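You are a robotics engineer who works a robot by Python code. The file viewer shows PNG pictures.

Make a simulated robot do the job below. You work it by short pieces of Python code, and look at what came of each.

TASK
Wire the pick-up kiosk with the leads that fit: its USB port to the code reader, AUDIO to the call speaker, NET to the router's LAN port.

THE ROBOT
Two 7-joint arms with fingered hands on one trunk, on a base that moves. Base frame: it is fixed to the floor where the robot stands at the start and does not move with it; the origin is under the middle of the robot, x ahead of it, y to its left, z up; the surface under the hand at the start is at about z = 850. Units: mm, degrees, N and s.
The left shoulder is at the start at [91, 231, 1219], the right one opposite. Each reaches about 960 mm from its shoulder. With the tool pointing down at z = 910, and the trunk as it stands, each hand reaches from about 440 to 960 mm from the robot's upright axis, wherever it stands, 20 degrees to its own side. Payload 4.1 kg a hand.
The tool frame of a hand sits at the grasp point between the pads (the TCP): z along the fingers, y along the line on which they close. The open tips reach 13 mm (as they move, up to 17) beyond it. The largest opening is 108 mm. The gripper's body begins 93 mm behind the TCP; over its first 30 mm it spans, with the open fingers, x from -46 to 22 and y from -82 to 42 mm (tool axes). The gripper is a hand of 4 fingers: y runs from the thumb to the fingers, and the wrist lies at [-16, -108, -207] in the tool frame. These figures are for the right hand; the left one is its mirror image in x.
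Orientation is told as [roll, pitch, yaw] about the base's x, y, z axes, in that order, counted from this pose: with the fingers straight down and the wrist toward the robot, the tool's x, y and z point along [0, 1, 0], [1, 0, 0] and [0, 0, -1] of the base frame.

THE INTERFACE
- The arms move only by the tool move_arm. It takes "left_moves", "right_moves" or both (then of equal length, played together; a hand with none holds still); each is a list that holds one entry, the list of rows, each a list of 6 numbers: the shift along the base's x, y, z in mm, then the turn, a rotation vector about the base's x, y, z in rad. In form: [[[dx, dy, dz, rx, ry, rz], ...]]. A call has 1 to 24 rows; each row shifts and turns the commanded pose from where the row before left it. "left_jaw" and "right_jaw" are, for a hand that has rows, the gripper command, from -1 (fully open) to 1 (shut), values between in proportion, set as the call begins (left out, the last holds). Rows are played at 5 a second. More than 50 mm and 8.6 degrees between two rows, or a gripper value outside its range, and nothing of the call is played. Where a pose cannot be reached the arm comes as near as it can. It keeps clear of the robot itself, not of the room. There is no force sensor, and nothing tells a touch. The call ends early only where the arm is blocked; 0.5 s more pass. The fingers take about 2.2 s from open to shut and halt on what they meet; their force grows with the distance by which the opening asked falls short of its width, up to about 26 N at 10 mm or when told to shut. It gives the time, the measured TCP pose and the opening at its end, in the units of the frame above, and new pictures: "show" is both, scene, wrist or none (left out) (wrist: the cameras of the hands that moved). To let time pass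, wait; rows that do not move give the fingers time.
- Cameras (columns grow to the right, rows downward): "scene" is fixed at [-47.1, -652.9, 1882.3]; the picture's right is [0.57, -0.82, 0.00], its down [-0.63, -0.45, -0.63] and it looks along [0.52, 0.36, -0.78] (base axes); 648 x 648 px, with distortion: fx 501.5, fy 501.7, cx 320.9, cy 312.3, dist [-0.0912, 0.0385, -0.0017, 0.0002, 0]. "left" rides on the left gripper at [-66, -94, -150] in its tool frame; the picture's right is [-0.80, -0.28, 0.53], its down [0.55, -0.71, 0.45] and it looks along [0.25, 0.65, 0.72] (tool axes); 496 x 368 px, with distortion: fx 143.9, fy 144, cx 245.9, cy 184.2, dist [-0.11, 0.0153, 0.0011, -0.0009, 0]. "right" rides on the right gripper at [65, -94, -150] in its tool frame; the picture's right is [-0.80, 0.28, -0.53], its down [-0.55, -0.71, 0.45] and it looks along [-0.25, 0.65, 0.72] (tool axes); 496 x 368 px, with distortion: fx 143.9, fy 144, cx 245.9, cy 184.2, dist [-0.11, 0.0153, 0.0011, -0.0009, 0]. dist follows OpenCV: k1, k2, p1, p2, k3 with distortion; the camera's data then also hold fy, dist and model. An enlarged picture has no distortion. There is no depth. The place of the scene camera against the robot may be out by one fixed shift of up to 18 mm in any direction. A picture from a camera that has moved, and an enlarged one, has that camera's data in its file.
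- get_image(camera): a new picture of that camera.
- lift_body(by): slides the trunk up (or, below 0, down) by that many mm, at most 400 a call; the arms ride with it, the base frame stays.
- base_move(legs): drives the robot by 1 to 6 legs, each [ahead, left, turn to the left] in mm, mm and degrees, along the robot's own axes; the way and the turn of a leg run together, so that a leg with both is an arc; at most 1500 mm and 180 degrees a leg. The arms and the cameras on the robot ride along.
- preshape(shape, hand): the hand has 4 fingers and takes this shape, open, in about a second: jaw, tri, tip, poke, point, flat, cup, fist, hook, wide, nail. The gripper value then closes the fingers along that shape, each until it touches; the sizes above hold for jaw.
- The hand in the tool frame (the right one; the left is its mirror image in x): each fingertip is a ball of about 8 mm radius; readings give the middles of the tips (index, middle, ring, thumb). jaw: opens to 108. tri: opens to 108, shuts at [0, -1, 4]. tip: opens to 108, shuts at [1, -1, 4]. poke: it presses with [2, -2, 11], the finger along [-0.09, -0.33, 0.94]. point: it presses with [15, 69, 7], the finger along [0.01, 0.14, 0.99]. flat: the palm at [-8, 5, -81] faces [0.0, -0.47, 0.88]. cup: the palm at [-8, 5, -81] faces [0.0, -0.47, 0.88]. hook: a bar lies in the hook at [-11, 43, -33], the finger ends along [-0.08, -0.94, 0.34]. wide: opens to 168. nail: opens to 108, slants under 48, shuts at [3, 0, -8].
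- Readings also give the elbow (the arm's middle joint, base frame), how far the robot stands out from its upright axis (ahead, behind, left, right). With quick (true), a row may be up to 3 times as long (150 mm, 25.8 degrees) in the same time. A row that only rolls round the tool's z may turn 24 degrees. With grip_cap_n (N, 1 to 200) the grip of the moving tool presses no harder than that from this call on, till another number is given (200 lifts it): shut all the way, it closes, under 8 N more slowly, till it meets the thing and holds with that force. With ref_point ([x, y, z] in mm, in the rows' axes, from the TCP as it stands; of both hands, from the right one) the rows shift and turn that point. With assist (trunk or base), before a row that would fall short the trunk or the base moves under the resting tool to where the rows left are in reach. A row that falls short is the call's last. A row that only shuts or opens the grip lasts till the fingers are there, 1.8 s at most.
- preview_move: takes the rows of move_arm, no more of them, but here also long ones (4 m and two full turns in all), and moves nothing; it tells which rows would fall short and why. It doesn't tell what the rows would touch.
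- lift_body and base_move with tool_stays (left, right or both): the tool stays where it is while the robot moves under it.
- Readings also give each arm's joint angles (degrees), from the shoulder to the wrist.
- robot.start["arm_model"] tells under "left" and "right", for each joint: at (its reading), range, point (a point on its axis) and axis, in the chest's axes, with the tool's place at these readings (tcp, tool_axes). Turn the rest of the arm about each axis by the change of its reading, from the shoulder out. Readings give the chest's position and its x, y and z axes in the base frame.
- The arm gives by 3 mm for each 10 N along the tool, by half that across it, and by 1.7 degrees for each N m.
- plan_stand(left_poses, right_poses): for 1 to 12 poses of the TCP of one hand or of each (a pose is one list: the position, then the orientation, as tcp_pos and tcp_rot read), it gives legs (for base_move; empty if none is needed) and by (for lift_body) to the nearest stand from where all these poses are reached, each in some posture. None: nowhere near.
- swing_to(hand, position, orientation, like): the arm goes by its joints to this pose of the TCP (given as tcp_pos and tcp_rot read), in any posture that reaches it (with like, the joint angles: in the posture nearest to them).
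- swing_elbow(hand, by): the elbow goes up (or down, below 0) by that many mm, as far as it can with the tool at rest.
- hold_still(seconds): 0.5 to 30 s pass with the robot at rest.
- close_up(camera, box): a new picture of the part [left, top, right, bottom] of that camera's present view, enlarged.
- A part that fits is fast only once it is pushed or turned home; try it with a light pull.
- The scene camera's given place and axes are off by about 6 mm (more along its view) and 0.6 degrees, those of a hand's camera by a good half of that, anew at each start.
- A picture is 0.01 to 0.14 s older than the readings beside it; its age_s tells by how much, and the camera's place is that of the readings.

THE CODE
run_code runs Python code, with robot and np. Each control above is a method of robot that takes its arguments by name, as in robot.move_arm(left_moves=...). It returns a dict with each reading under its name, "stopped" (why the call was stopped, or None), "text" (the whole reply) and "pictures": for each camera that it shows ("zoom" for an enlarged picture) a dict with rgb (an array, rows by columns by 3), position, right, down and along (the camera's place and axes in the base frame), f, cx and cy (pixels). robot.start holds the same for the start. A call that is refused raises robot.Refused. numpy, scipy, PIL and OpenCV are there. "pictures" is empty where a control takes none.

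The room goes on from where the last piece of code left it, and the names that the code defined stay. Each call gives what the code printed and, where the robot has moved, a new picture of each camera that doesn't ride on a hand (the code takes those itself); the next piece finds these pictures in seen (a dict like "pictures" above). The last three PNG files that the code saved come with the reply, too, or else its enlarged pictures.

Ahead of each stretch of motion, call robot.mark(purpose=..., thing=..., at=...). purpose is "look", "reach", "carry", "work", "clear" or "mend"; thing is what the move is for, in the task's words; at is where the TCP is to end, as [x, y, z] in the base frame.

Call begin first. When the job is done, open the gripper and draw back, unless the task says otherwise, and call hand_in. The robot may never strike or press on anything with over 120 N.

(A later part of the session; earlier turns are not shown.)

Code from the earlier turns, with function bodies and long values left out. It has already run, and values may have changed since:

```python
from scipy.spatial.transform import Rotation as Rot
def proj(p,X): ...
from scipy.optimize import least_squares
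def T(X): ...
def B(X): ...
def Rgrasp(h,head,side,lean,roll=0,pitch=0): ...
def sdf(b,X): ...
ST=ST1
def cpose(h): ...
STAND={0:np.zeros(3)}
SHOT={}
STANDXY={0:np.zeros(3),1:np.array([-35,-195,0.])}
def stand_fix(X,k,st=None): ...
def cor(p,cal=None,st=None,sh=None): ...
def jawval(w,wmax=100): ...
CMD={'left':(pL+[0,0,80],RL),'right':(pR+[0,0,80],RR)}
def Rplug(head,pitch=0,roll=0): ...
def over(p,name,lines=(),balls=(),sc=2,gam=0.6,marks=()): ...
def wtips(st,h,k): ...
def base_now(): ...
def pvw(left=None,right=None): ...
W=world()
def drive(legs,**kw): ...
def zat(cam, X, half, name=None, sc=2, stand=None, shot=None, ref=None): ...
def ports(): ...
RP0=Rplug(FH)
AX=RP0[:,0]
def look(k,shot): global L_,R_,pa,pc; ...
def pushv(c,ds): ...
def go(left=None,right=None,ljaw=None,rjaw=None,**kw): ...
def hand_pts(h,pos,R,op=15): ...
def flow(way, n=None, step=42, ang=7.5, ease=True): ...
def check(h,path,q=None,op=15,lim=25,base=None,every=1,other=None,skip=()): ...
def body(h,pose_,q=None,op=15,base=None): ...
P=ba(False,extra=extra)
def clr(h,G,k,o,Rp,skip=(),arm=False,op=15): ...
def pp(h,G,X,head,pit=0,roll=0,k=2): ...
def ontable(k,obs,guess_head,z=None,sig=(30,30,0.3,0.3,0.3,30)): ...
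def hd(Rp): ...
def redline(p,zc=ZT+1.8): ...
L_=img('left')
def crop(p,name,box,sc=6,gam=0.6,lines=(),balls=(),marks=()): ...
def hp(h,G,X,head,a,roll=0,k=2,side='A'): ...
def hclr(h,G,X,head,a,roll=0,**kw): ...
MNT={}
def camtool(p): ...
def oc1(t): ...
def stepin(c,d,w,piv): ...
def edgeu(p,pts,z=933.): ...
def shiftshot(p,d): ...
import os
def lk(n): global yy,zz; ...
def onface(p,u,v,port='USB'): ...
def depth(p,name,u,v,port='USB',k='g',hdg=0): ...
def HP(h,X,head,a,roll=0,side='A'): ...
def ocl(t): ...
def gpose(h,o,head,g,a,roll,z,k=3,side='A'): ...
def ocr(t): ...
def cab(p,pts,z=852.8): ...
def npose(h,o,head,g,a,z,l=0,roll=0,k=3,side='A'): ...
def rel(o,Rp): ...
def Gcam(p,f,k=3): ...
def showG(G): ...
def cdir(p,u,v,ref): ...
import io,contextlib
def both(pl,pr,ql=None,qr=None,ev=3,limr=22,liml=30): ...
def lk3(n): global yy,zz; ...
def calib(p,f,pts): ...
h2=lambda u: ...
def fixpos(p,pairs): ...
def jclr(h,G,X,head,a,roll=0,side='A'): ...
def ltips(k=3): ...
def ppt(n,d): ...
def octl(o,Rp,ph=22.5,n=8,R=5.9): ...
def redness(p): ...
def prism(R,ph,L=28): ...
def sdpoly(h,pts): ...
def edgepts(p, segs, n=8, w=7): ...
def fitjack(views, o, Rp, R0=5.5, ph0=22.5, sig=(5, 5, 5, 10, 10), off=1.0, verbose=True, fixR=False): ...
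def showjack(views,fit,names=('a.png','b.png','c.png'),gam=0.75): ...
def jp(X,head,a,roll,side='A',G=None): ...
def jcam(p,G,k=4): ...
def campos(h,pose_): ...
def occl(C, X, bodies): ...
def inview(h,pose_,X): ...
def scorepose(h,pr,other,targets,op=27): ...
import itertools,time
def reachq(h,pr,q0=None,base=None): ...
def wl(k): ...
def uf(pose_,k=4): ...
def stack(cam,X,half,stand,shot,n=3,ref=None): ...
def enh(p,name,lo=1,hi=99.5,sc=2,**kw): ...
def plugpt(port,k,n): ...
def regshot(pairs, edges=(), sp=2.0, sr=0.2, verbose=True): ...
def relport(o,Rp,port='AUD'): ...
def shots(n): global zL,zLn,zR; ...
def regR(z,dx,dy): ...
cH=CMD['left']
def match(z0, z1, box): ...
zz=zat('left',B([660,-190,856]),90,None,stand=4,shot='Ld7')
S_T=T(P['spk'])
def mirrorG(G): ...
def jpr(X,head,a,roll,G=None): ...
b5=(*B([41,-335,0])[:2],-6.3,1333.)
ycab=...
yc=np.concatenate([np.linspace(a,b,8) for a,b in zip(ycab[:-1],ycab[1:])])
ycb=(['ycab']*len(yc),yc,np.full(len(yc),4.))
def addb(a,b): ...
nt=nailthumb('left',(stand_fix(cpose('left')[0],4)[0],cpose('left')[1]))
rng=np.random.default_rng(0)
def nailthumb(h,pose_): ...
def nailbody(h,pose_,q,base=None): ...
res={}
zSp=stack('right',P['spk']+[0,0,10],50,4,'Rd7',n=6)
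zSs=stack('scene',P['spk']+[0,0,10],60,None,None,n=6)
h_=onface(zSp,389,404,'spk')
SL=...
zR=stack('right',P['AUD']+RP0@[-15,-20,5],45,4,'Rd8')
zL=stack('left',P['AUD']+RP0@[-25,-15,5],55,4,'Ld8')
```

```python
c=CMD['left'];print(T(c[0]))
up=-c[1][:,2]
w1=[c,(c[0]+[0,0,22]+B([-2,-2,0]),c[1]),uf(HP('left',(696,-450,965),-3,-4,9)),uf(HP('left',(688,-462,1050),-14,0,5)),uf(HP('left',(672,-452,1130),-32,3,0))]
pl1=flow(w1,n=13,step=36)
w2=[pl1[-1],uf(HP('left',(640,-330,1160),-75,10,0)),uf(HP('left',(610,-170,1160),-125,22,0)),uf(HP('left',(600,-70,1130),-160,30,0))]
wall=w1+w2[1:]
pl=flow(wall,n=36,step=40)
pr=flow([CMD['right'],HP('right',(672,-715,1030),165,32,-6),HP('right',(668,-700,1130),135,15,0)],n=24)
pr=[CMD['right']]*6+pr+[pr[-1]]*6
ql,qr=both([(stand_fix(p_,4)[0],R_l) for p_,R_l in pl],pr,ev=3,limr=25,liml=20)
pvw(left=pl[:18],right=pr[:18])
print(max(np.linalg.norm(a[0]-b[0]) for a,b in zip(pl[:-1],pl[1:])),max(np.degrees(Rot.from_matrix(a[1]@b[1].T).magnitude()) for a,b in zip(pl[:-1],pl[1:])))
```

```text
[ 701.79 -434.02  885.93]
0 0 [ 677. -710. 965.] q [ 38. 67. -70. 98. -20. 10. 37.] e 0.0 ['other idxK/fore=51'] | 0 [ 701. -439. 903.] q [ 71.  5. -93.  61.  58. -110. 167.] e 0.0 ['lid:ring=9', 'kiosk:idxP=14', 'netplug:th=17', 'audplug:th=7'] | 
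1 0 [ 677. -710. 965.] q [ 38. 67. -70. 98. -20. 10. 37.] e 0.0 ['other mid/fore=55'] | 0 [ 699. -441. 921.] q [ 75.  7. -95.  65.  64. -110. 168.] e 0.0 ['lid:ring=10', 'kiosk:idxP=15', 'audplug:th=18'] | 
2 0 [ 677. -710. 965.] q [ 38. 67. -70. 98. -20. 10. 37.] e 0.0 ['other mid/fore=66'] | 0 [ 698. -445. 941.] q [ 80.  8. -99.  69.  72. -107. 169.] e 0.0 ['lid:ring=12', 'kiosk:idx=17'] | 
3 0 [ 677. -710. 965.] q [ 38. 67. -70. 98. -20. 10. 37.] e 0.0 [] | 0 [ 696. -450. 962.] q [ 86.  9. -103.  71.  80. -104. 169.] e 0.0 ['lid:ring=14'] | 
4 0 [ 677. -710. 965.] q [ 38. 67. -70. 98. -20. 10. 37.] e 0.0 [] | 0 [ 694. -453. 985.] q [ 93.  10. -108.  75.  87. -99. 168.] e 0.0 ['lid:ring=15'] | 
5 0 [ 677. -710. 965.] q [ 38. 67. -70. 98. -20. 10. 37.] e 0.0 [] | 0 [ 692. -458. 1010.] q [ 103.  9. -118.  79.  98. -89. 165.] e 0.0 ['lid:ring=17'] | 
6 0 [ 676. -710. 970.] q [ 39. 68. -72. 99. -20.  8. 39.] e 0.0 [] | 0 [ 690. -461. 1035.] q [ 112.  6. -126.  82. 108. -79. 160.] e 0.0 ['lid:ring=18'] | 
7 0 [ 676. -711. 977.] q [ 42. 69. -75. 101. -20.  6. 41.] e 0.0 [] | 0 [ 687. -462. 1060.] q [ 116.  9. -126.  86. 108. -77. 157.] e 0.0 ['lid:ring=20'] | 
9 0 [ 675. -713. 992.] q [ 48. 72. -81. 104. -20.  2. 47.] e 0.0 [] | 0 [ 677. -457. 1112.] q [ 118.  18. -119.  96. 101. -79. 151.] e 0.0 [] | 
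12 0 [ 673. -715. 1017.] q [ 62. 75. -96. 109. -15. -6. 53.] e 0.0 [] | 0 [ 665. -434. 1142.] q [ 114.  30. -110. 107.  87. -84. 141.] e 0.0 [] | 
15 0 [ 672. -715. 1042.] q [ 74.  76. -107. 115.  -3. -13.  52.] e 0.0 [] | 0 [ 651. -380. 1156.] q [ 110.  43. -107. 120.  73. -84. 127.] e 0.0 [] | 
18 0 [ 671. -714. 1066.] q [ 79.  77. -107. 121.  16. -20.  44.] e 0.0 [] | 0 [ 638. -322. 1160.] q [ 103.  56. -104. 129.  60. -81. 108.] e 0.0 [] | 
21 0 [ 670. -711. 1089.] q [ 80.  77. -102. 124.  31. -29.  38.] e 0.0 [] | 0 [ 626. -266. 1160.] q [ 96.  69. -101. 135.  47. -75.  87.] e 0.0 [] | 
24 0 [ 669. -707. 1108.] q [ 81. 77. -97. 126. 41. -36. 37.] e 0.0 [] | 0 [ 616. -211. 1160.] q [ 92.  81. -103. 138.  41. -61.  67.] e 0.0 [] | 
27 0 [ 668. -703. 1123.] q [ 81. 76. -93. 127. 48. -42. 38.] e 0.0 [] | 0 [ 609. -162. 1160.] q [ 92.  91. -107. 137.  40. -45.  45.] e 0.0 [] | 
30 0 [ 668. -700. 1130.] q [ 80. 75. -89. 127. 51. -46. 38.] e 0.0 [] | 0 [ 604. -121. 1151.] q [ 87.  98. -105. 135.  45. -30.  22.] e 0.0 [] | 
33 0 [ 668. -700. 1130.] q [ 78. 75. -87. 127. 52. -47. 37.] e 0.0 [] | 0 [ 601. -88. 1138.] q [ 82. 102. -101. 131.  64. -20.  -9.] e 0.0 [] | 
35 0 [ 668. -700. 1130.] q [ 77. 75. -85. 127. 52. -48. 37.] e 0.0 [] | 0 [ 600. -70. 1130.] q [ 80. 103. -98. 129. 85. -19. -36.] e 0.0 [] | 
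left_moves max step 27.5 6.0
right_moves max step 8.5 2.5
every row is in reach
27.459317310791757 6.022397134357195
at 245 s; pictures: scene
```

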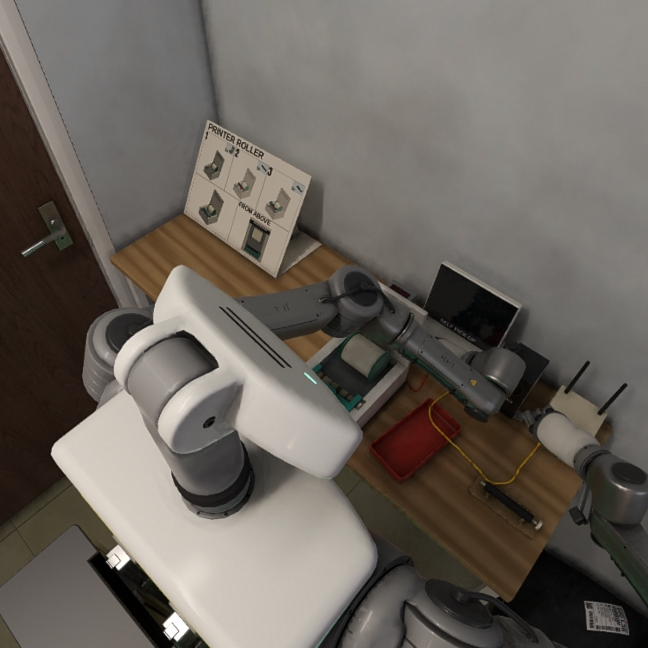

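```python
w1=[c,(c[0]+[0,0,22]+B([-2,-2,0]),c[1]),uf(HP('left',(696,-451,965),-3,-4,9)),uf(HP('left',(688,-463,1050),-14,0,5)),uf(HP('left',(670,-450,1135),-35,3,0))]
pl=flow(w1,n=13)
pl=[(c[0]+[0,0,9]+B([-1,-0.7,0]),c[1])]+pl
r=go(left=pl)
look(4,'d9');zR=stack('right',P['AUD']+RP0@[-15,-20,5],45,4,'Rd9');enh(zR,'a.png');over(L_,'b.png')
zS=zat('scene',B([650,-160,856]),60,None);over(zS,'c.png',sc=1.5,gam=0.8)
```

```text
err left [ 0.81 -1.31  2.1 ] [0.14 0.01 0.7 ]
t=248.0 stopped=None base=[-19.3, -483.9, -6.3] chestz=1336.7
 left: T=[ 670.41 -447.81 1137.1 ] rot=[3.1, -0.1, 48.5] w=20.1 nail q=[103.1, 29.6, -97.0, 103.4, 83.1, -98.3, 146.3] el=[ 501. -219. 1456.] tips=[-2.3, 18.1, -7.2],[-1.4, -18.4, -9.0]
 right: T=[ 676.29 -709.74  964.7 ] rot=[-39.7, -11.8, 82.5] w=27.2 nail q=[37.6, 67.6, -70.7, 99.0, -20.3, 8.9, 37.1] el=[  305. -1039.  1224.] tips=[1.0, 21.0, -7.7],[-0.8, -21.5, -9.2]
 >> ["left joints allow a turn about the tool's z of: [290.0, -80.0]"]
at 248 s; pictures: scene, a.png, b.png, c.png
```

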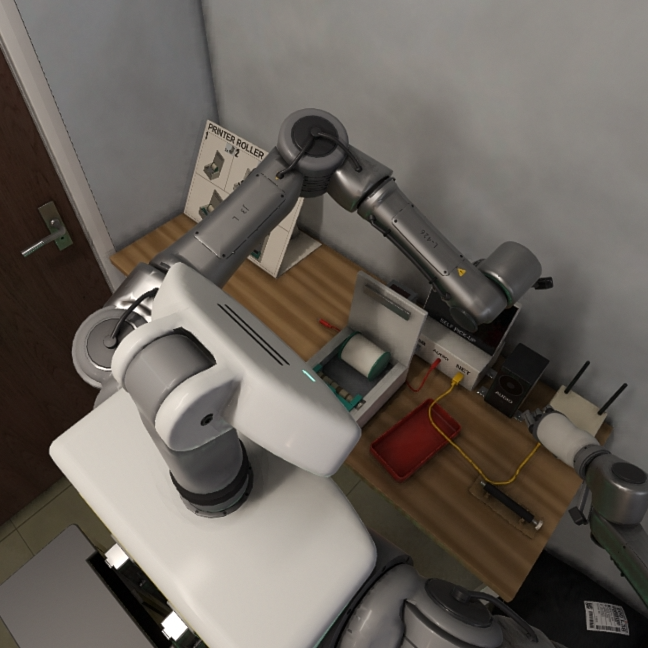

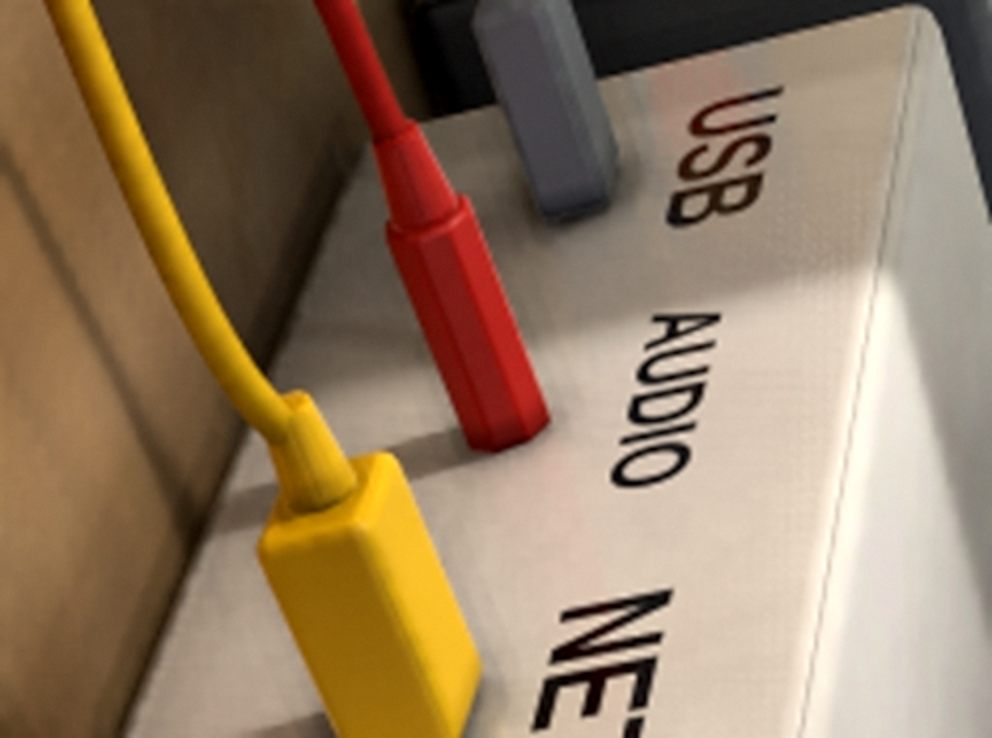

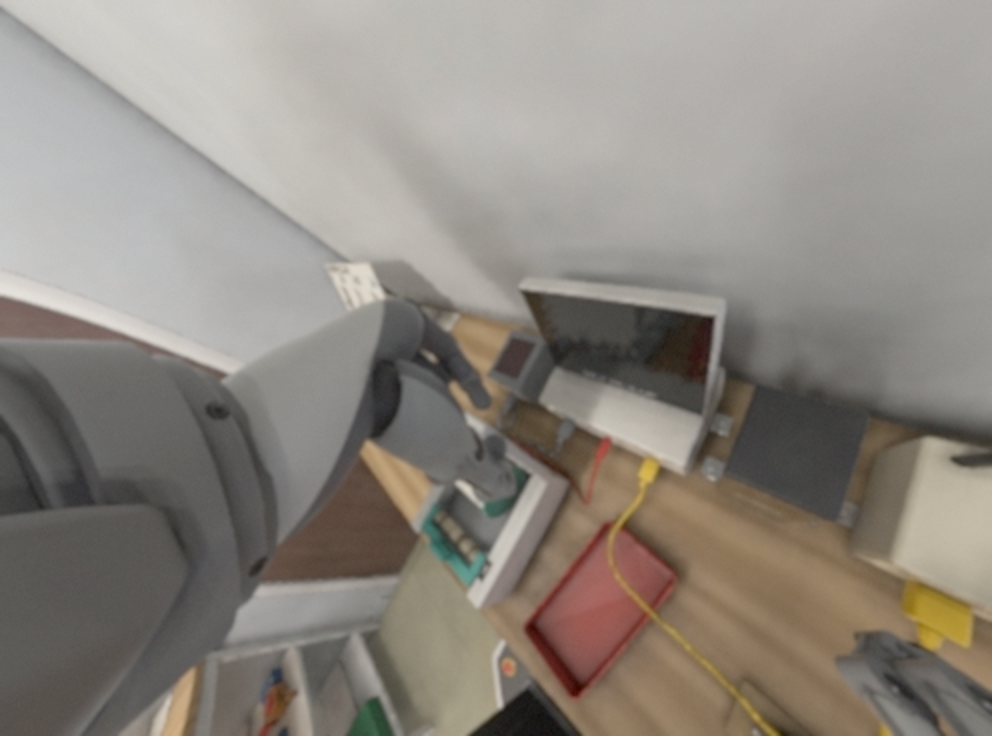

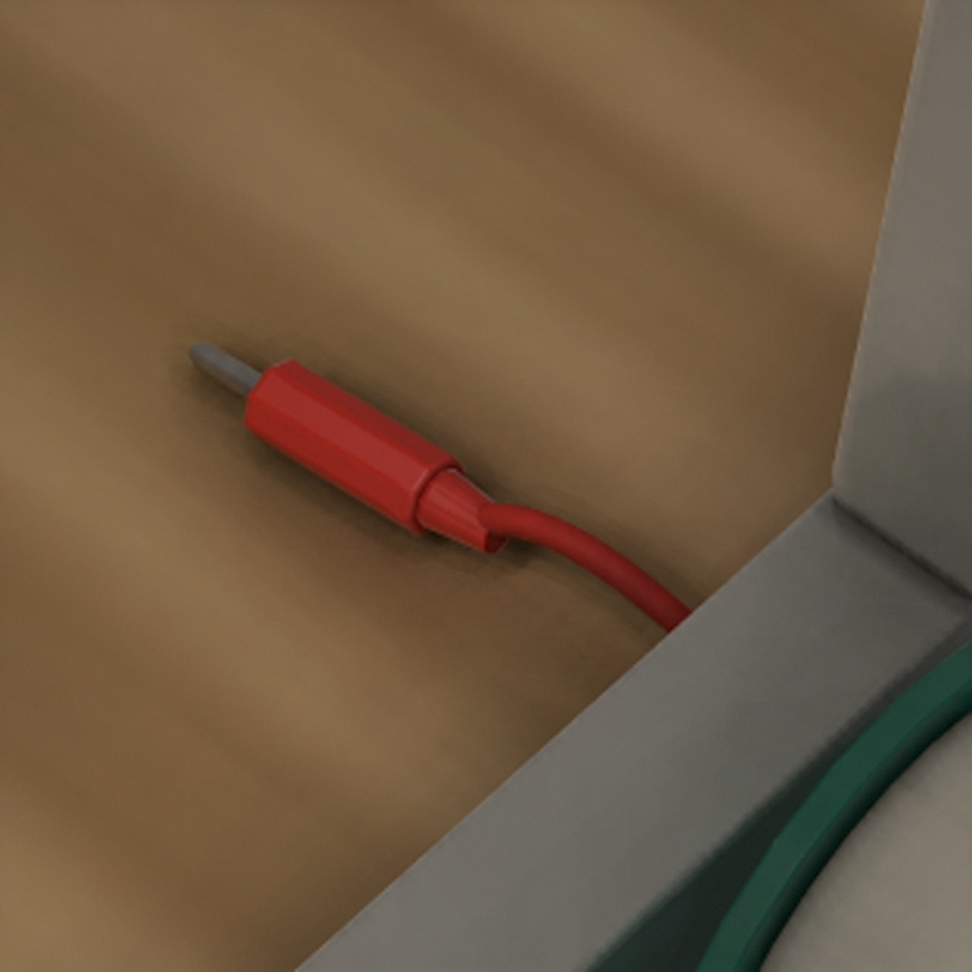

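```python
obs=[(zS,'tc',204/1.5,355/1.5),(zS,'r0',437/1.5,497/1.5),(zS,'rel',493/1.5,533/1.5)]
J1=ontable('r',obs,92,z=856.0)[:2];hd1=hd(J1[1])
regR(zR,-1,17)
crop(zR,'a.png',(330,100,620,500),sc=5,gam=0.7,lines=octl(P['AUD'],RP0,14,8,5.39));os.remove('_t.png')
z2=stack('left',B([665,-350,860]),110,4,'Ld9');enh(z2,'b.png',gam=0.6)
z3=stack('right',B([665,-380,865]),70,4,'Rd9');enh(z3,'c.png',gam=0.6)
```

```text
plug at [ 645.18 -128.79  855.99] roll,pitch(up),head [-0.   -0.18 88.41] delta [ 3.82 -3.09 -0.01  0.    0.18 -3.58] dims [28.  11.  11.  12.   3.5  3.5 10. ] 
 res [4.2 0.  1.1]
at 248 s; pictures: a.png, b.png, c.png
```

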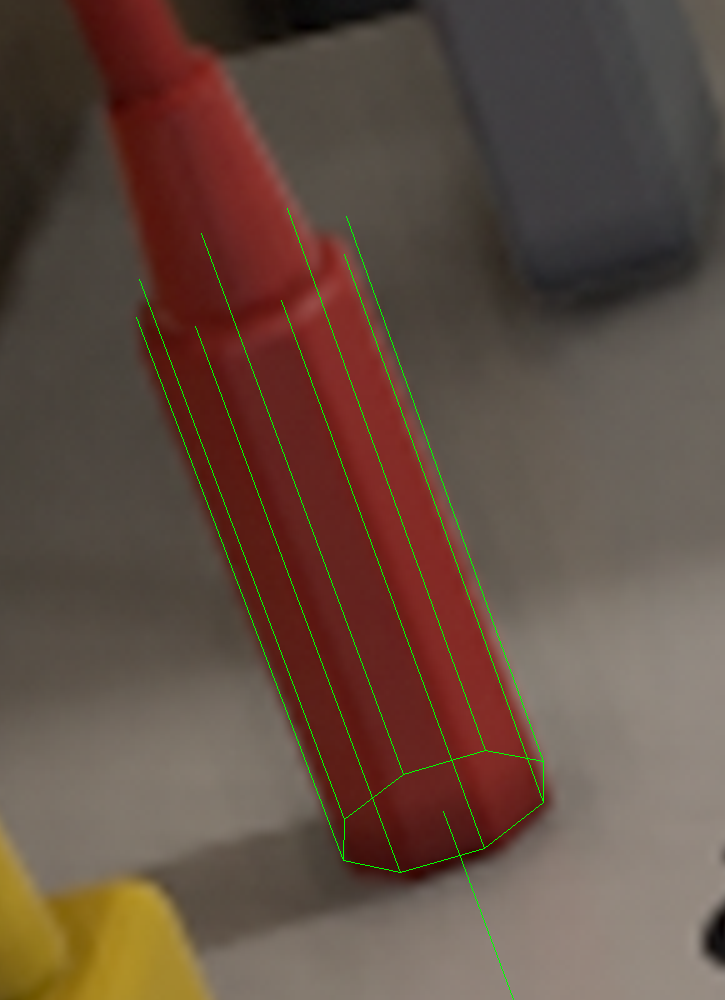

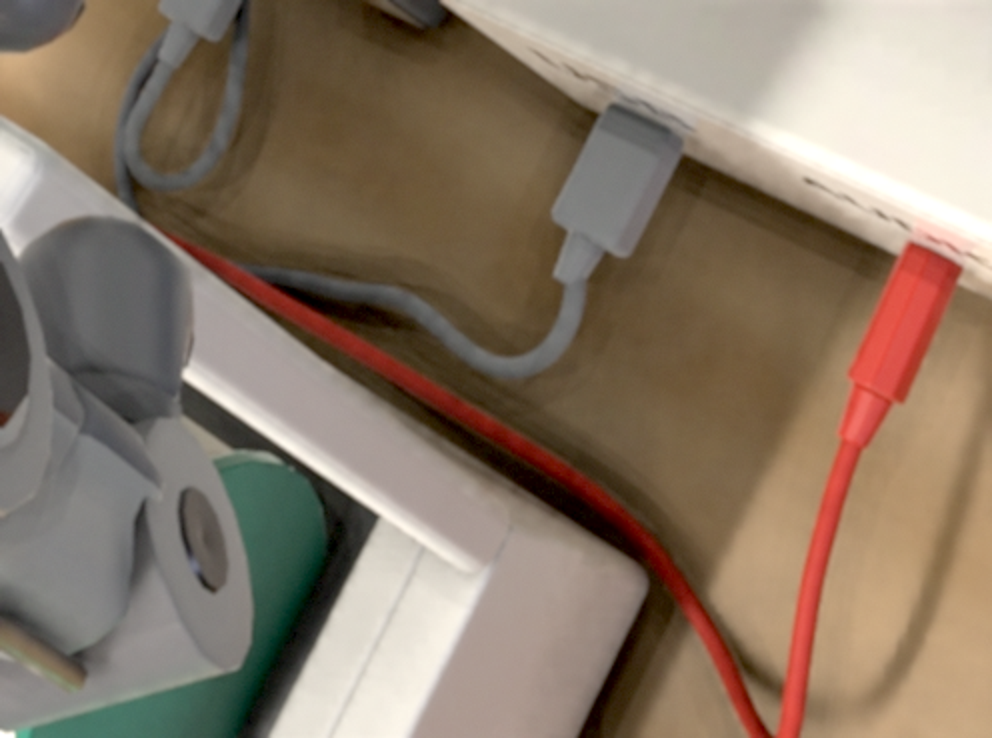

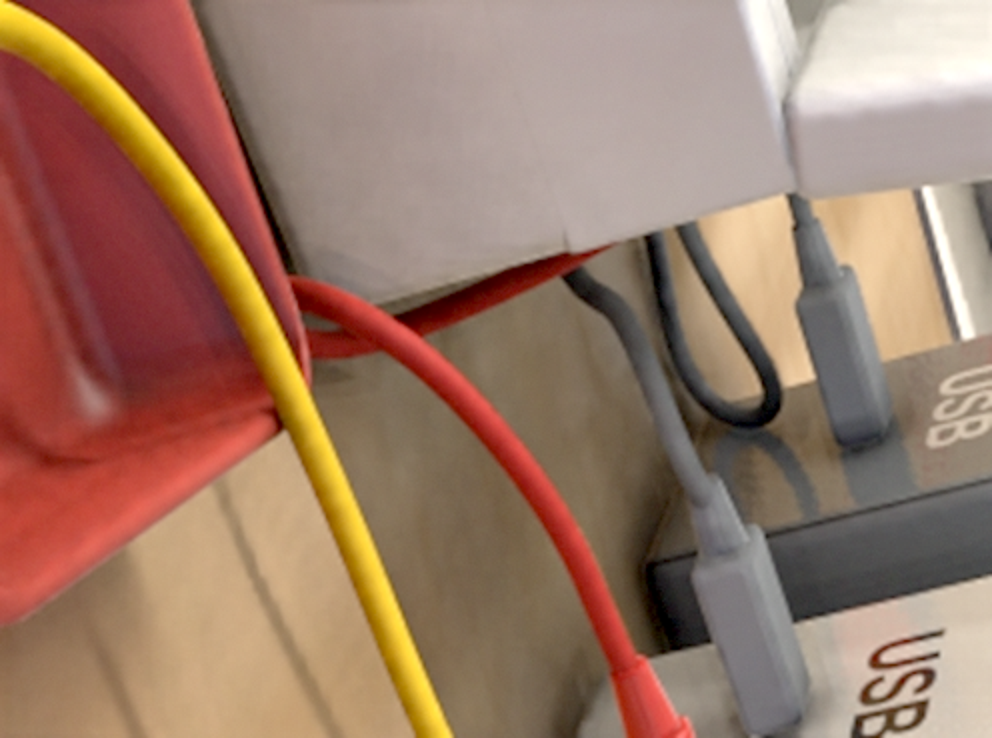

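```python
SHOT['Ld7']=SHOT['Ld4'].copy()
vs=[(zS,edgepts(zS,[(250/1.5,430/1.5,410/1.5,528/1.5),(305/1.5,367/1.5,450/1.5,455/1.5)],w=6),[('tc',204/1.5,355/1.5),('r0',437/1.5,497/1.5),('rel',493/1.5,533/1.5)]),
    (zz,edgepts(zz,[(400,283,386,325),(444,290,436,340)],w=5),[('r0',409,341),('rel',402,358)])]
f6=fitjack(vs,J1[0],Rplug(82,-12),R0=5.39,off=[0.3,1.5],fixR=True,sig=(10,10,5,15,15));showjack(vs,f6)
```

```text
jack at [ 645.13 -129.11  851.76] pitch(up) -8.9 head 88.4 ph 26.1 R 5.38 offs [ 0.06 -0.04 -2.9   2.06] rms 1.34
at 248 s; pictures: a.png, b.png
```

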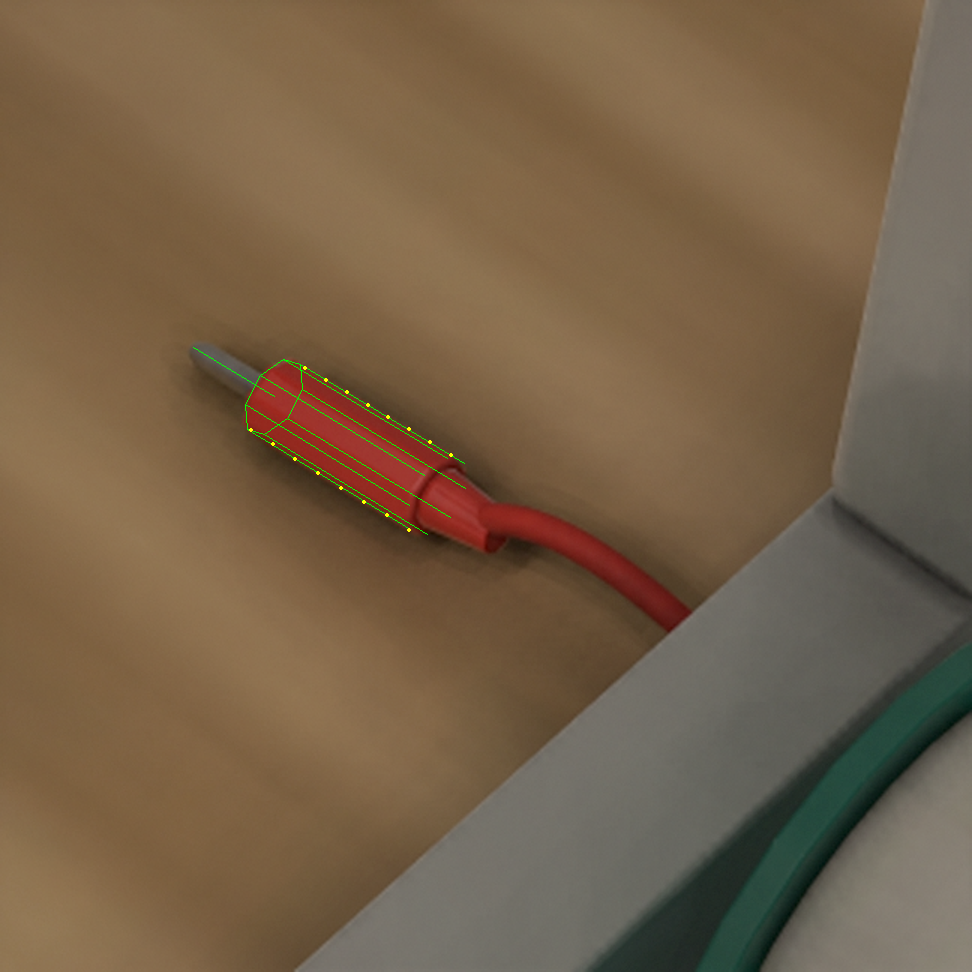

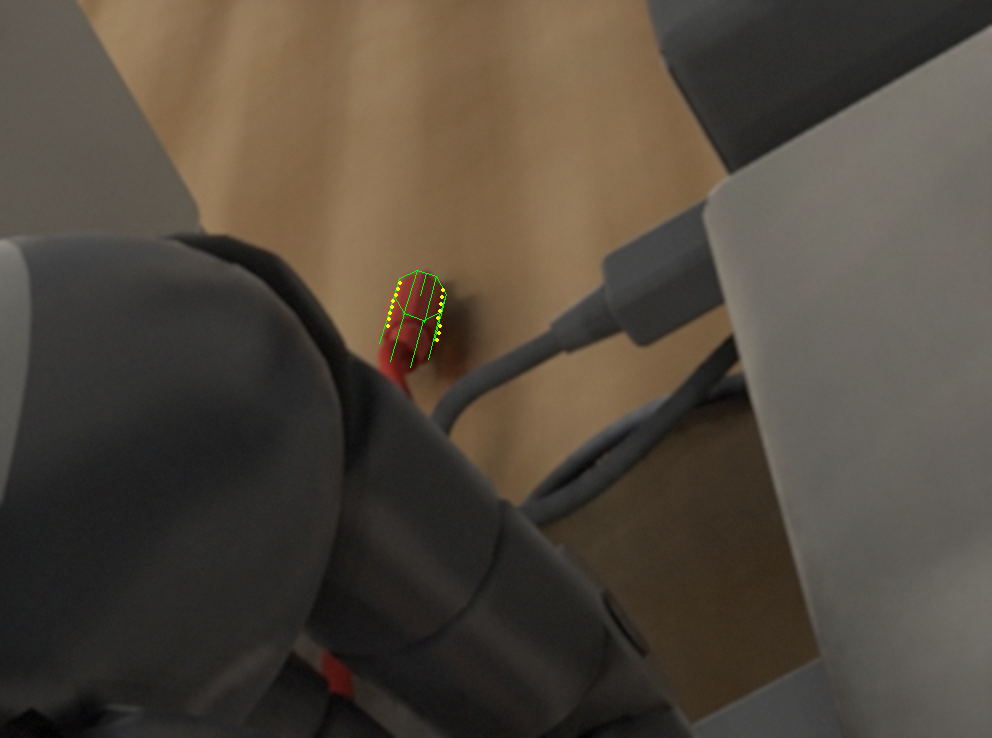

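```python
J1=(B([645,-129.5,856.2]),Rplug(87,-10));hd1=87
pl=flow([CMD['left'],uf(HP('left',(640,-320,1160),-70,8,0)),uf(HP('left',(622,-170,1160),-100,14,0)),uf(HP('left',(618,-70,1130),-118,20,0))],n=16)
pr=flow([CMD['right'],HP('right',(672,-712,1040),163,32,-6),HP('right',(672,-660,1135),130,15,0)],n=16)
ql,qr=both(pl,pr,ev=3,limr=25,liml=25);pvw(left=pl,right=pr)
sh=B([0,150,0]);b0=base_now();b5=(b0[0]+sh[0],b0[1]+sh[1],b0[2],b0[3])
bl5=body('left',(pl[-1][0]+sh,pl[-1][1]),q=ql,base=b5)
check('left',[(pl[-1][0]+sh,pl[-1][1])],q=ql,base=b5,lim=60)
gR=npose('right',J1[0],hd1,20,4,863,k=4)
way=[(pr[-1][0]+sh,pr[-1][1]),HP('right',(655,-330,1150),105,8),HP('right',(640,-165,1115),90,4),HP('right',(642,-146,1010),87,4),(gR[0]+[0,0,45],gR[1])]
p2=flow(way,n=22)+[gR]
check('right',p2,q=qr,base=b5,lim=30,other=bl5,op=24)
```

```text
0 0 [ 676. -710. 975.] q [ 40. 69. -73. 100. -20.  7. 40.] e 0.0 [] | 0 [ 666. -435. 1139.] q [ 108.  31. -104. 106.  84. -91. 144.] e 0.0 [] | 
3 0 [ 673. -712. 1015.] q [ 58. 74. -91. 109. -16. -5. 51.] e 0.0 [] | 0 [ 652. -386. 1153.] q [ 109.  41. -107. 118.  76. -86. 133.] e 0.0 [] | 
6 0 [ 672. -711. 1056.] q [ 76.  76. -107. 118.  2. -17.  51.] e 0.0 [] | 0 [ 639. -313. 1160.] q [ 104.  56. -105. 129.  62. -82. 114.] e 0.0 [] | 
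9 0 [ 671. -699. 1092.] q [ 82.  75. -104. 124.  25. -30.  45.] e 0.0 [] | 0 [ 628. -222. 1160.] q [ 94.  74. -101. 134.  49. -73.  88.] e 0.0 [] | 
12 0 [ 671. -679. 1119.] q [ 84. 73. -98. 127. 39. -43. 47.] e 0.0 [] | 0 [ 619. -134. 1155.] q [ 86. 89. -99. 134. 45. -56. 61.] e 0.0 [] | 
15 0 [ 672. -660. 1135.] q [ 85. 69. -93. 126. 47. -51. 50.] e 0.0 [] | 0 [ 618. -67. 1130.] q [ 77. 96. -96. 129. 42. -40. 42.] e 0.0 [] | 
left_moves max step 31.8 6.4
right_moves max step 14.3 4.1
every row is in reach
0 [ 618.   83. 1130.] q [ 76.  96. -95. 129.  43. -41.  41.] e 0.0 []
0 [ 670. -493. 1139.] q [ 84.  67. -91. 127.  47. -55.  54.] e 0.0 []
1 [ 669. -474. 1142.] q [ 84.  65. -89. 127.  47. -59.  58.] e 0.0 []
2 [ 666. -452. 1145.] q [ 84.  61. -88. 126.  47. -63.  62.] e 0.0 []
3 [ 664. -428. 1147.] q [ 85.  58. -87. 126.  48. -67.  67.] e 0.0 []
4 [ 662. -403. 1149.] q [ 86.  54. -86. 125.  48. -71.  72.] e 0.0 []
5 [ 659. -376. 1150.] q [ 87.  49. -86. 123.  49. -75.  78.] e 0.0 []
6 [ 657. -348. 1150.] q [ 89.  45. -87. 121.  51. -78.  83.] e 0.0 []
7 [ 654. -319. 1150.] q [ 91.  40. -88. 119.  52. -80.  89.] e 0.0 []
8 [ 651. -285. 1148.] q [ 94.  35. -89. 116.  54. -81.  94.] e 0.0 []
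9 [ 647. -248. 1143.] q [ 96.  30. -90. 112.  56. -82.  99.] e 0.0 []
10 [ 644. -213. 1136.] q [ 98.  24. -92. 107.  58. -82. 103.] e 0.0 []
11 [ 641. -184. 1127.] q [ 99.  19. -93. 103.  59. -82. 106.] e 0.0 []
12 [ 640. -167. 1117.] q [100.  16. -94.  99.  60. -81. 110.] e 0.0 []
13 [ 640. -158. 1100.] q [ 99.  14. -95.  97.  60. -81. 111.] e 0.0 []
14 [ 641. -152. 1070.] q [ 97.  11. -97.  95.  58. -80. 113.] e 0.0 []
15 [ 641. -147. 1036.] q [ 94.   9. -99.  91.  55. -79. 114.] e 0.0 []
16 [ 642. -146. 1007.] q [  91.    7. -100.   89.   53.  -79.  114.] e 0.0 []
17 [ 643. -146.  981.] q [  88.    6. -100.   86.   50.  -79.  114.] e 0.0 []
18 [ 644. -146.  958.] q [  84.    5. -100.   84.   47.  -78.  113.] e 0.0 []
19 [ 644. -146.  936.] q [  81.    3. -100.   81.   44.  -78.  112.] e 0.0 []
20 [ 645. -147.  916.] q [  78.    2. -100.   79.   42.  -78.  111.] e 0.0 []
21 [ 646. -148.  899.] q [  75.    2. -100.   76.   39.  -77.  110.] e 0.0 []
22 [ 646. -148.  854.] q [  70.   -1. -100.   69.   35.  -74.  108.] e 0.0 ['table:idx=-8']
at 248 s; pictures: scene
```

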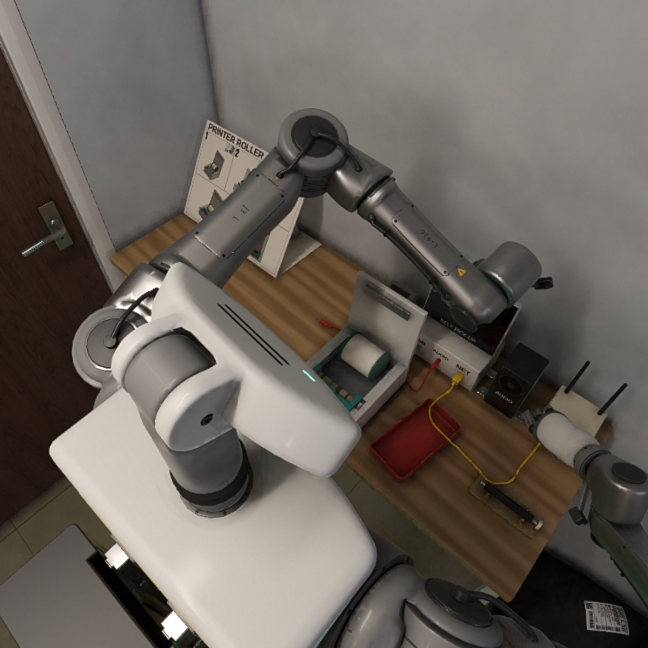

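```python
robot.mark(purpose='reach',thing='audio lead: jack for the call speaker (left hand makes room)',at=[float(x) for x in gR[0]])
r=go(left=pl,right=pr,rjaw=jawval(23,108))
r=drive([[0,152,0]])
print(T([*r['robot x, y, heading'][:2],0]))
```

```text
err left [ 1.4  -2.26  0.  ] [ 0.13 -0.34  0.5 ]
 err right [0.96 1.35 1.  ] [-0.36  0.01 -0.3 ]
t=252.3 stopped=None base=[-19.3, -483.9, -6.3] chestz=1335.2
 left: T=[ 619.    -68.76 1130.  ] rot=[20.3, -0.2, -34.7] w=20.1 nail q=[92.9, 95.9, -115.1, 130.0, 37.9, -38.3, 48.0] el=[ 227.  106. 1459.] tips=[-2.3, 18.1, -7.2],[-1.4, -18.4, -9.0]
 right: T=[ 672.96 -658.65 1136.  ] rot=[-15.3, 0.2, 32.5] w=22.3 nail q=[108.1, 66.6, -123.7, 125.9, 39.2, -36.7, 67.5] el=[ 398. -953. 1504.] tips=[1.8, 19.3, -6.6],[0.3, -20.5, -9.2]
 >> ["left joints allow a turn about the tool's z of: [220.0, -120.0]", "right joints allow a turn about the tool's z of: [120.0, -20.0]"]
 err left [ 1.2   1.92 -0.5 ]
 err right [3.11 7.83 1.2 ]
t=254.2 stopped=None base=[-4.5, -334.9, -6.6] chestz=1333.5
 left: T=[ 616.98   82.08 1129.5 ] rot=[20.3, -0.2, -34.6] w=20.1 nail q=[92.9, 95.9, -115.1, 130.0, 37.9, -38.3, 48.0] el=[ 227.  257. 1458.] tips=[-2.3, 18.1, -7.2],[-1.4, -18.4, -9.0]
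 right: T=[ 670.18 -505.79 1136.2 ] rot=[-15.2, 0.3, 32.5] w=22.3 nail q=[108.1, 66.6, -123.7, 125.9, 39.4, -36.6, 67.6] el=[ 398. -801. 1506.] tips=[1.8, 19.3, -6.6],[0.3, -20.5, -9.2]
[  37.51 -332.82    0.  ]
at 254 s; pictures: scene
```

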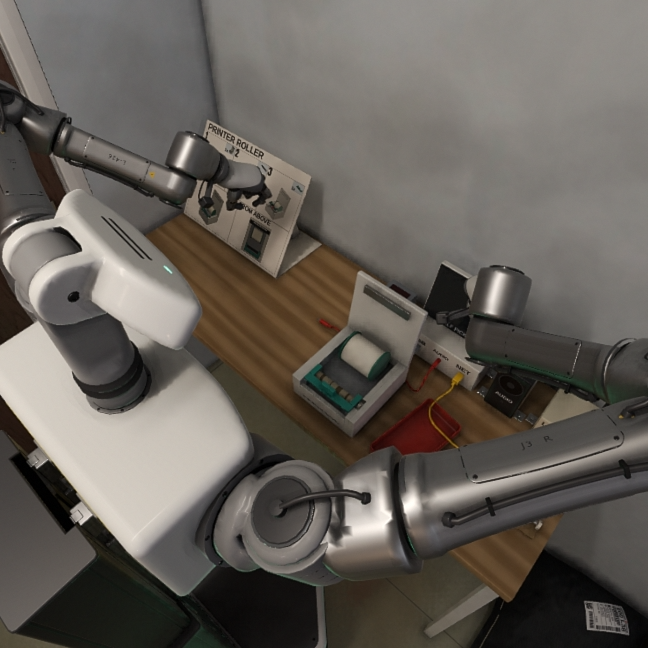

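```python
STANDXY[5]=np.array([*ST['robot x, y, heading'][:2],0.]);STAND[5]=np.zeros(3)
for h in CMD: CMD[h]=cpose(h)
look(5,'e0')
z1=stack('right',P['AUD']+RP0@[-10,-30,0],70,5,'Re0');enh(z1,'a.png',marks=[plugpt('NET','y',n) for n in ('r+t','r-t','rel')]+[plugpt('AUD','r','rel'),P['AUD']])
zL=stack('left',J1[0]+J1[1]@[-12,0,0],45,5,'Le0');enh(zL,'b.png',lines=octl(*J1,26,8,5.39))
z2=stack('right',P['spk']+[0,0,10],50,5,'Re0');enh(z2,'c.png',gam=0.5,marks=[P['spk']+RP0@x for x in SL.values()]+[P['spk']])
```

```text
at 254 s; pictures: a.png, b.png, c.png
```

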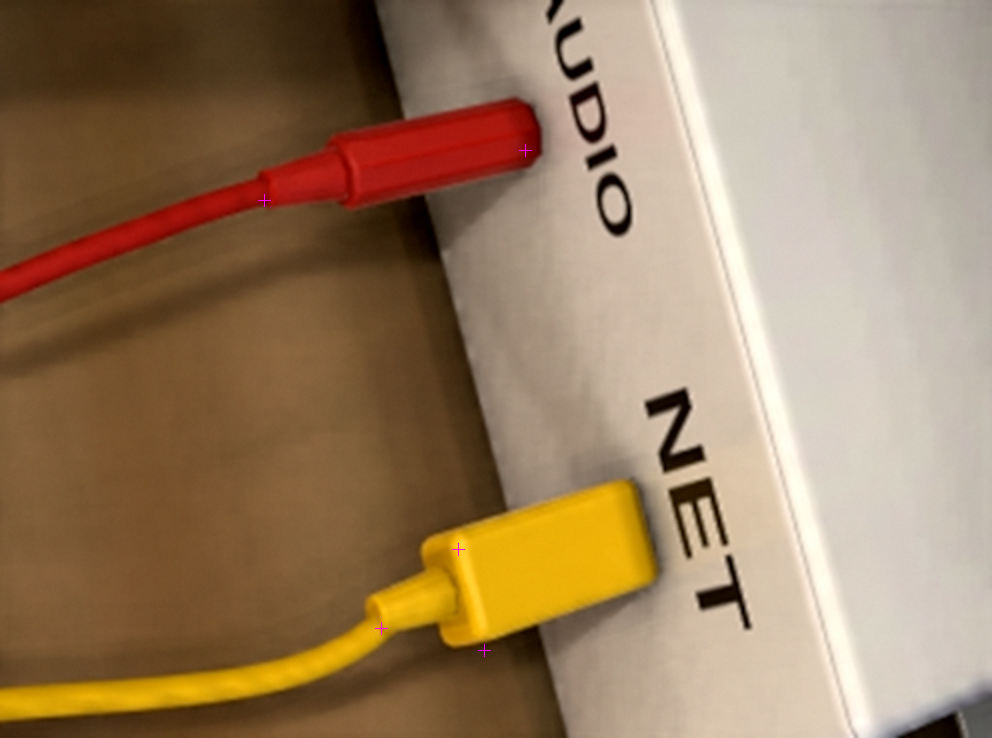

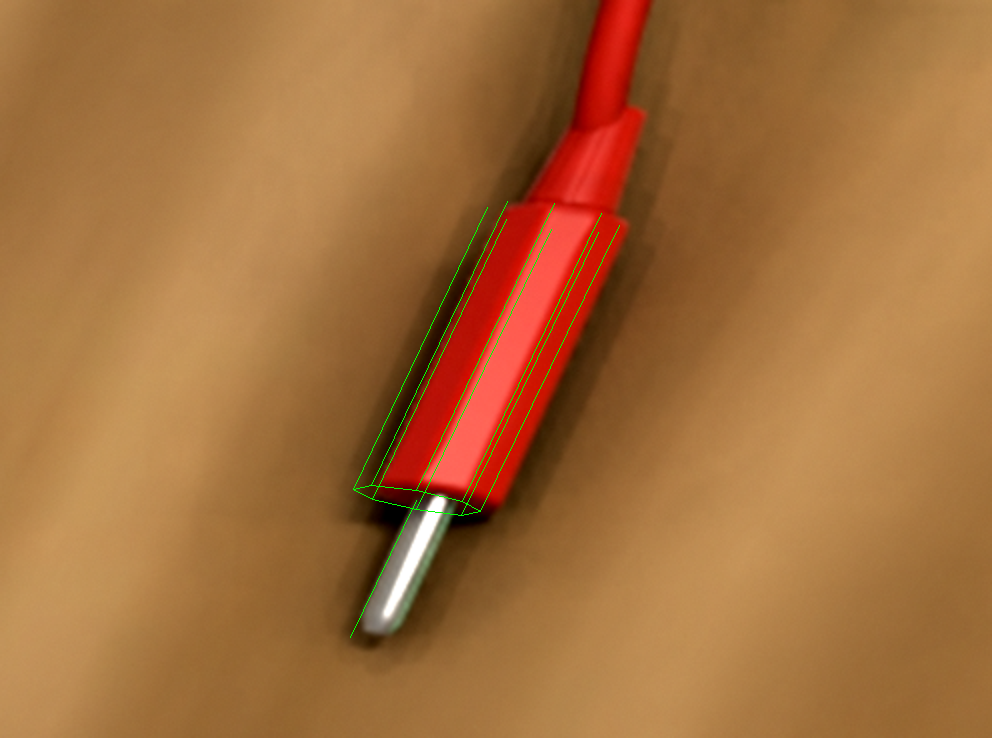

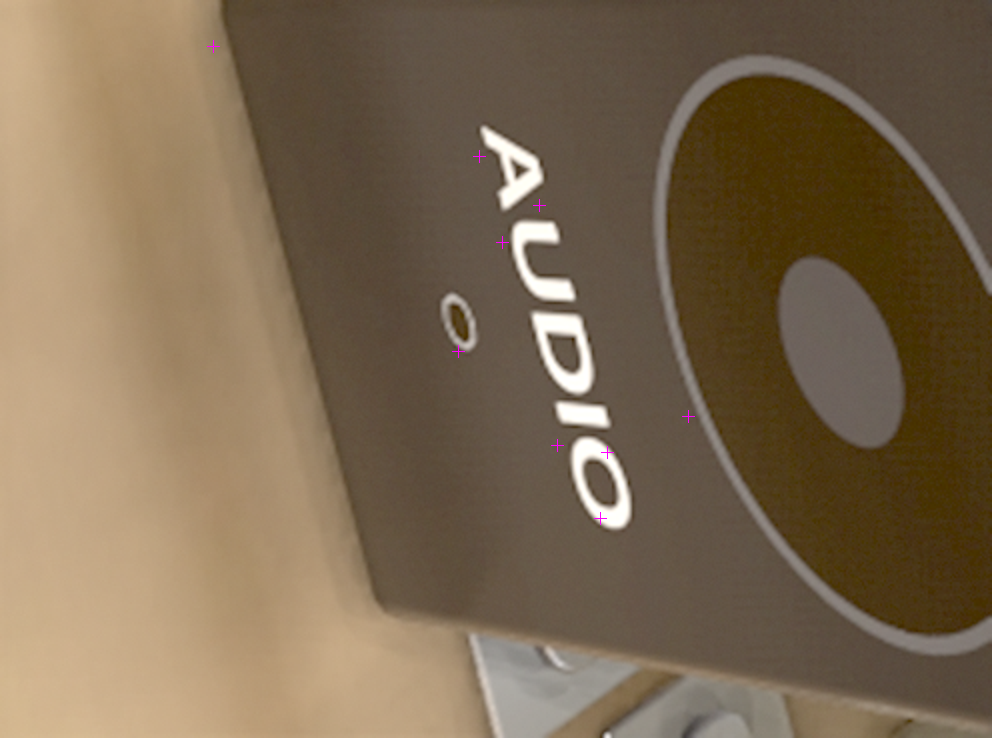

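```python
ob=[(z1,plugpt('AUD','r','rel'),264,187),(z1,plugpt('NET','y','rel'),376,610),(z2,P['spk'],458,322),(zL,J1[0],437,499)]
def f(x):
    st=dict(STAND);st[5]=np.array([x[0],x[1],0]);return np.concatenate([(proj(cor(p,st=st),X)[0]-[h2(u),h2(v)])*np.linalg.norm(X-p['position'])/p['f'] for p,X,u,v in ob])
s=least_squares(f,[0,0]);STAND[5]=np.array([*s.x,0]);print(T(STAND[5]),s.fun.round(1))
vs=[(zS,edgepts(zS,[(250/1.5,430/1.5,410/1.5,528/1.5),(305/1.5,367/1.5,450/1.5,455/1.5)],w=6),[('tc',204/1.5,355/1.5),('r0',437/1.5,497/1.5)]),
    (zL,edgepts(zL,[(500,220,380,483),(625,232,505,497)],w=7),[('tc',383,617),('f0',437,499)])]
f6=fitjack(vs,*J1,R0=5.39,off=[1.5,1.5],fixR=True,sig=(10,10,0.3,15,15));showjack(vs,f6)
J1=f6[:2];hd1=hd(J1[1])
print('grip point',T(J1[0]+J1[1]@[-20,0,0]))
```

```text
[ 0.44 -1.48  0.  ] [-0.9  0.7 -0.1  1.5 -0.8  2.3 -3.   2.1]
jack at [ 643.5  -131.06  856.46] pitch(up) -9.3 head 88.4 ph 3.4 R 5.38 offs [-0.31  1.01 -0.15 -0.43] rms 0.55
grip point [ 642.95 -150.79  859.71]
at 254 s; pictures: a.png, b.png
```

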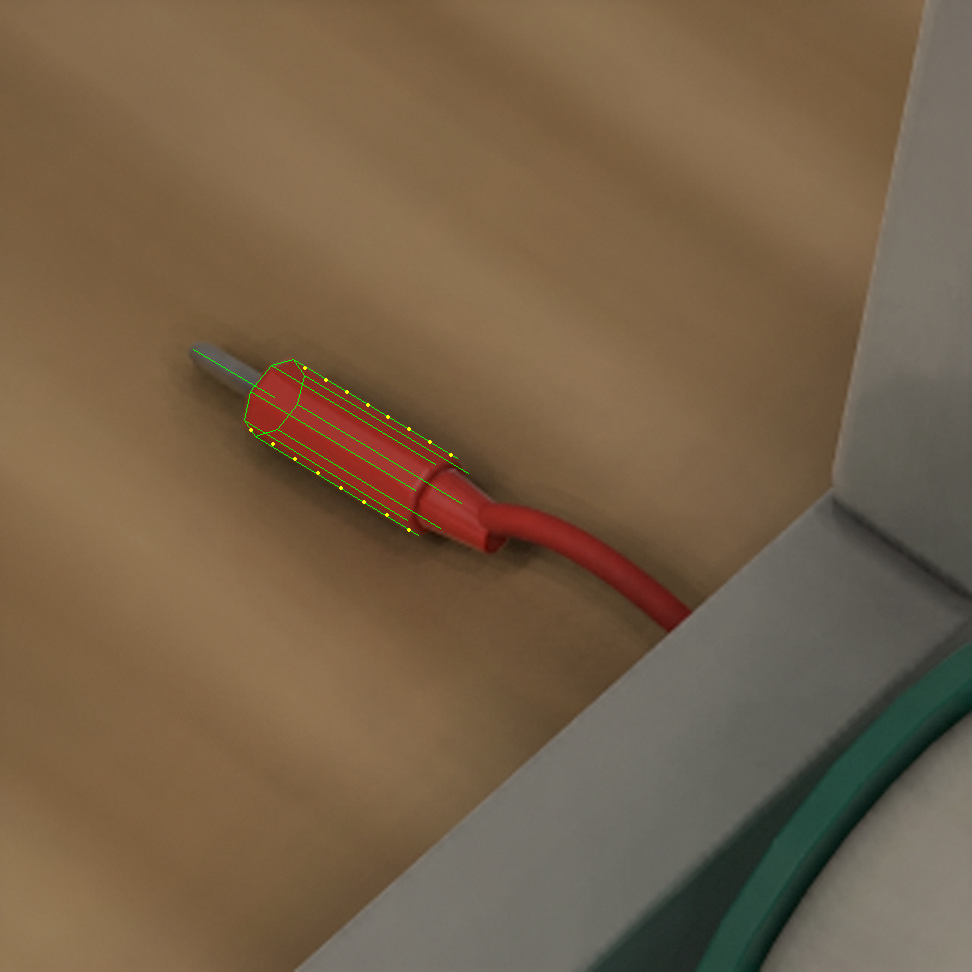

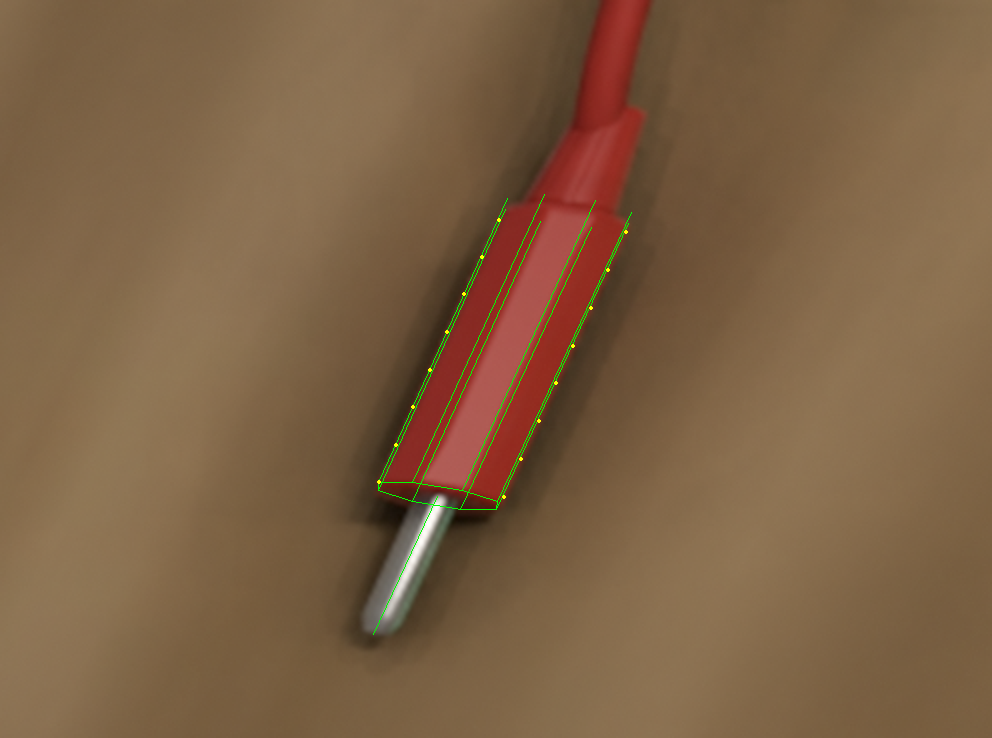

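```python
gR=npose('right',J1[0],hd1,19.5,4,862.0,k=5)
way=[CMD['right'],HP('right',(655,-330,1150),105,8),HP('right',(641,-165,1115),90,4),HP('right',(643,-146,1010),88,4),(gR[0]+[0,0,60],gR[1]),(gR[0]+[0,0,17],gR[1])]
p2=flow(way,n=24)
buf=io.StringIO()
with contextlib.redirect_stdout(buf): check('right',p2[:-2],lim=22,other=body('left',CMD['left']),op=24)
print([l for l in buf.getvalue().split('\n') if '=' in l]);pvw(right=p2)
if '=' not in buf.getvalue():
    robot.mark(purpose='reach',thing='audio lead: jack for the call speaker',at=[float(x) for x in gR[0]])
    r=go(right=p2)
    def rtips(k=5): return wtips(ST,'right',k)[[0,3]]
    print('tips in plug frame',((rtips()-J1[0])@J1[1]).round(1), 'z',rtips()[:,2])
    look(5,'e1');ctr=J1[0]+J1[1]@[-12,0,0]
    zL=zat('left',ctr,45,None,stand=5,shot='Le1');zR=zat('right',ctr,45,None,stand=5,shot='Re1')
    bl=[(x,8) for x in rtips()]
    over(zL,'a.png',lines=octl(*J1,26,8,5.39),gam=0.75,balls=bl);over(zR,'b.png',lines=octl(*J1,26,8,5.39),gam=0.75,balls=bl)
```

```text
[]
right_moves max step 35.1 3.9
every row is in reach
 err right [ 2.44 -4.3  -2.28] [ 0.    0.   -0.21]
t=260.2 stopped=None base=[-4.6, -335.1, -6.7] chestz=1333.8
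 left: T=[ 617.35   80.71 1129.6 ] rot=[20.2, -0.1, -34.6] w=20.1 nail q=[93.3, 95.9, -115.0, 130.3, 38.4, -38.8, 47.8] el=[ 231.  259. 1457.] tips=[-2.3, 18.1, -7.2],[-1.4, -18.4, -9.0]
 right: T=[ 647.02 -154.93  868.2 ] rot=[-4.0, 0.0, -9.0] w=22.3 nail q=[88.5, -1.5, -119.7, 77.2, 51.5, -61.9, 123.6] el=[ 487. -425. 1284.] tips=[1.8, 19.3, -6.6],[0.3, -20.5, -9.2]
 >> ["right joints allow a turn about the tool's z of: [50.0, -120.0]"]
tips in plug frame [[-25.7 -23.9  14.3]
 [-27.3  15.9  16.6]] z [874.66 877.36]
at 260 s; pictures: scene, a.png, b.png
```

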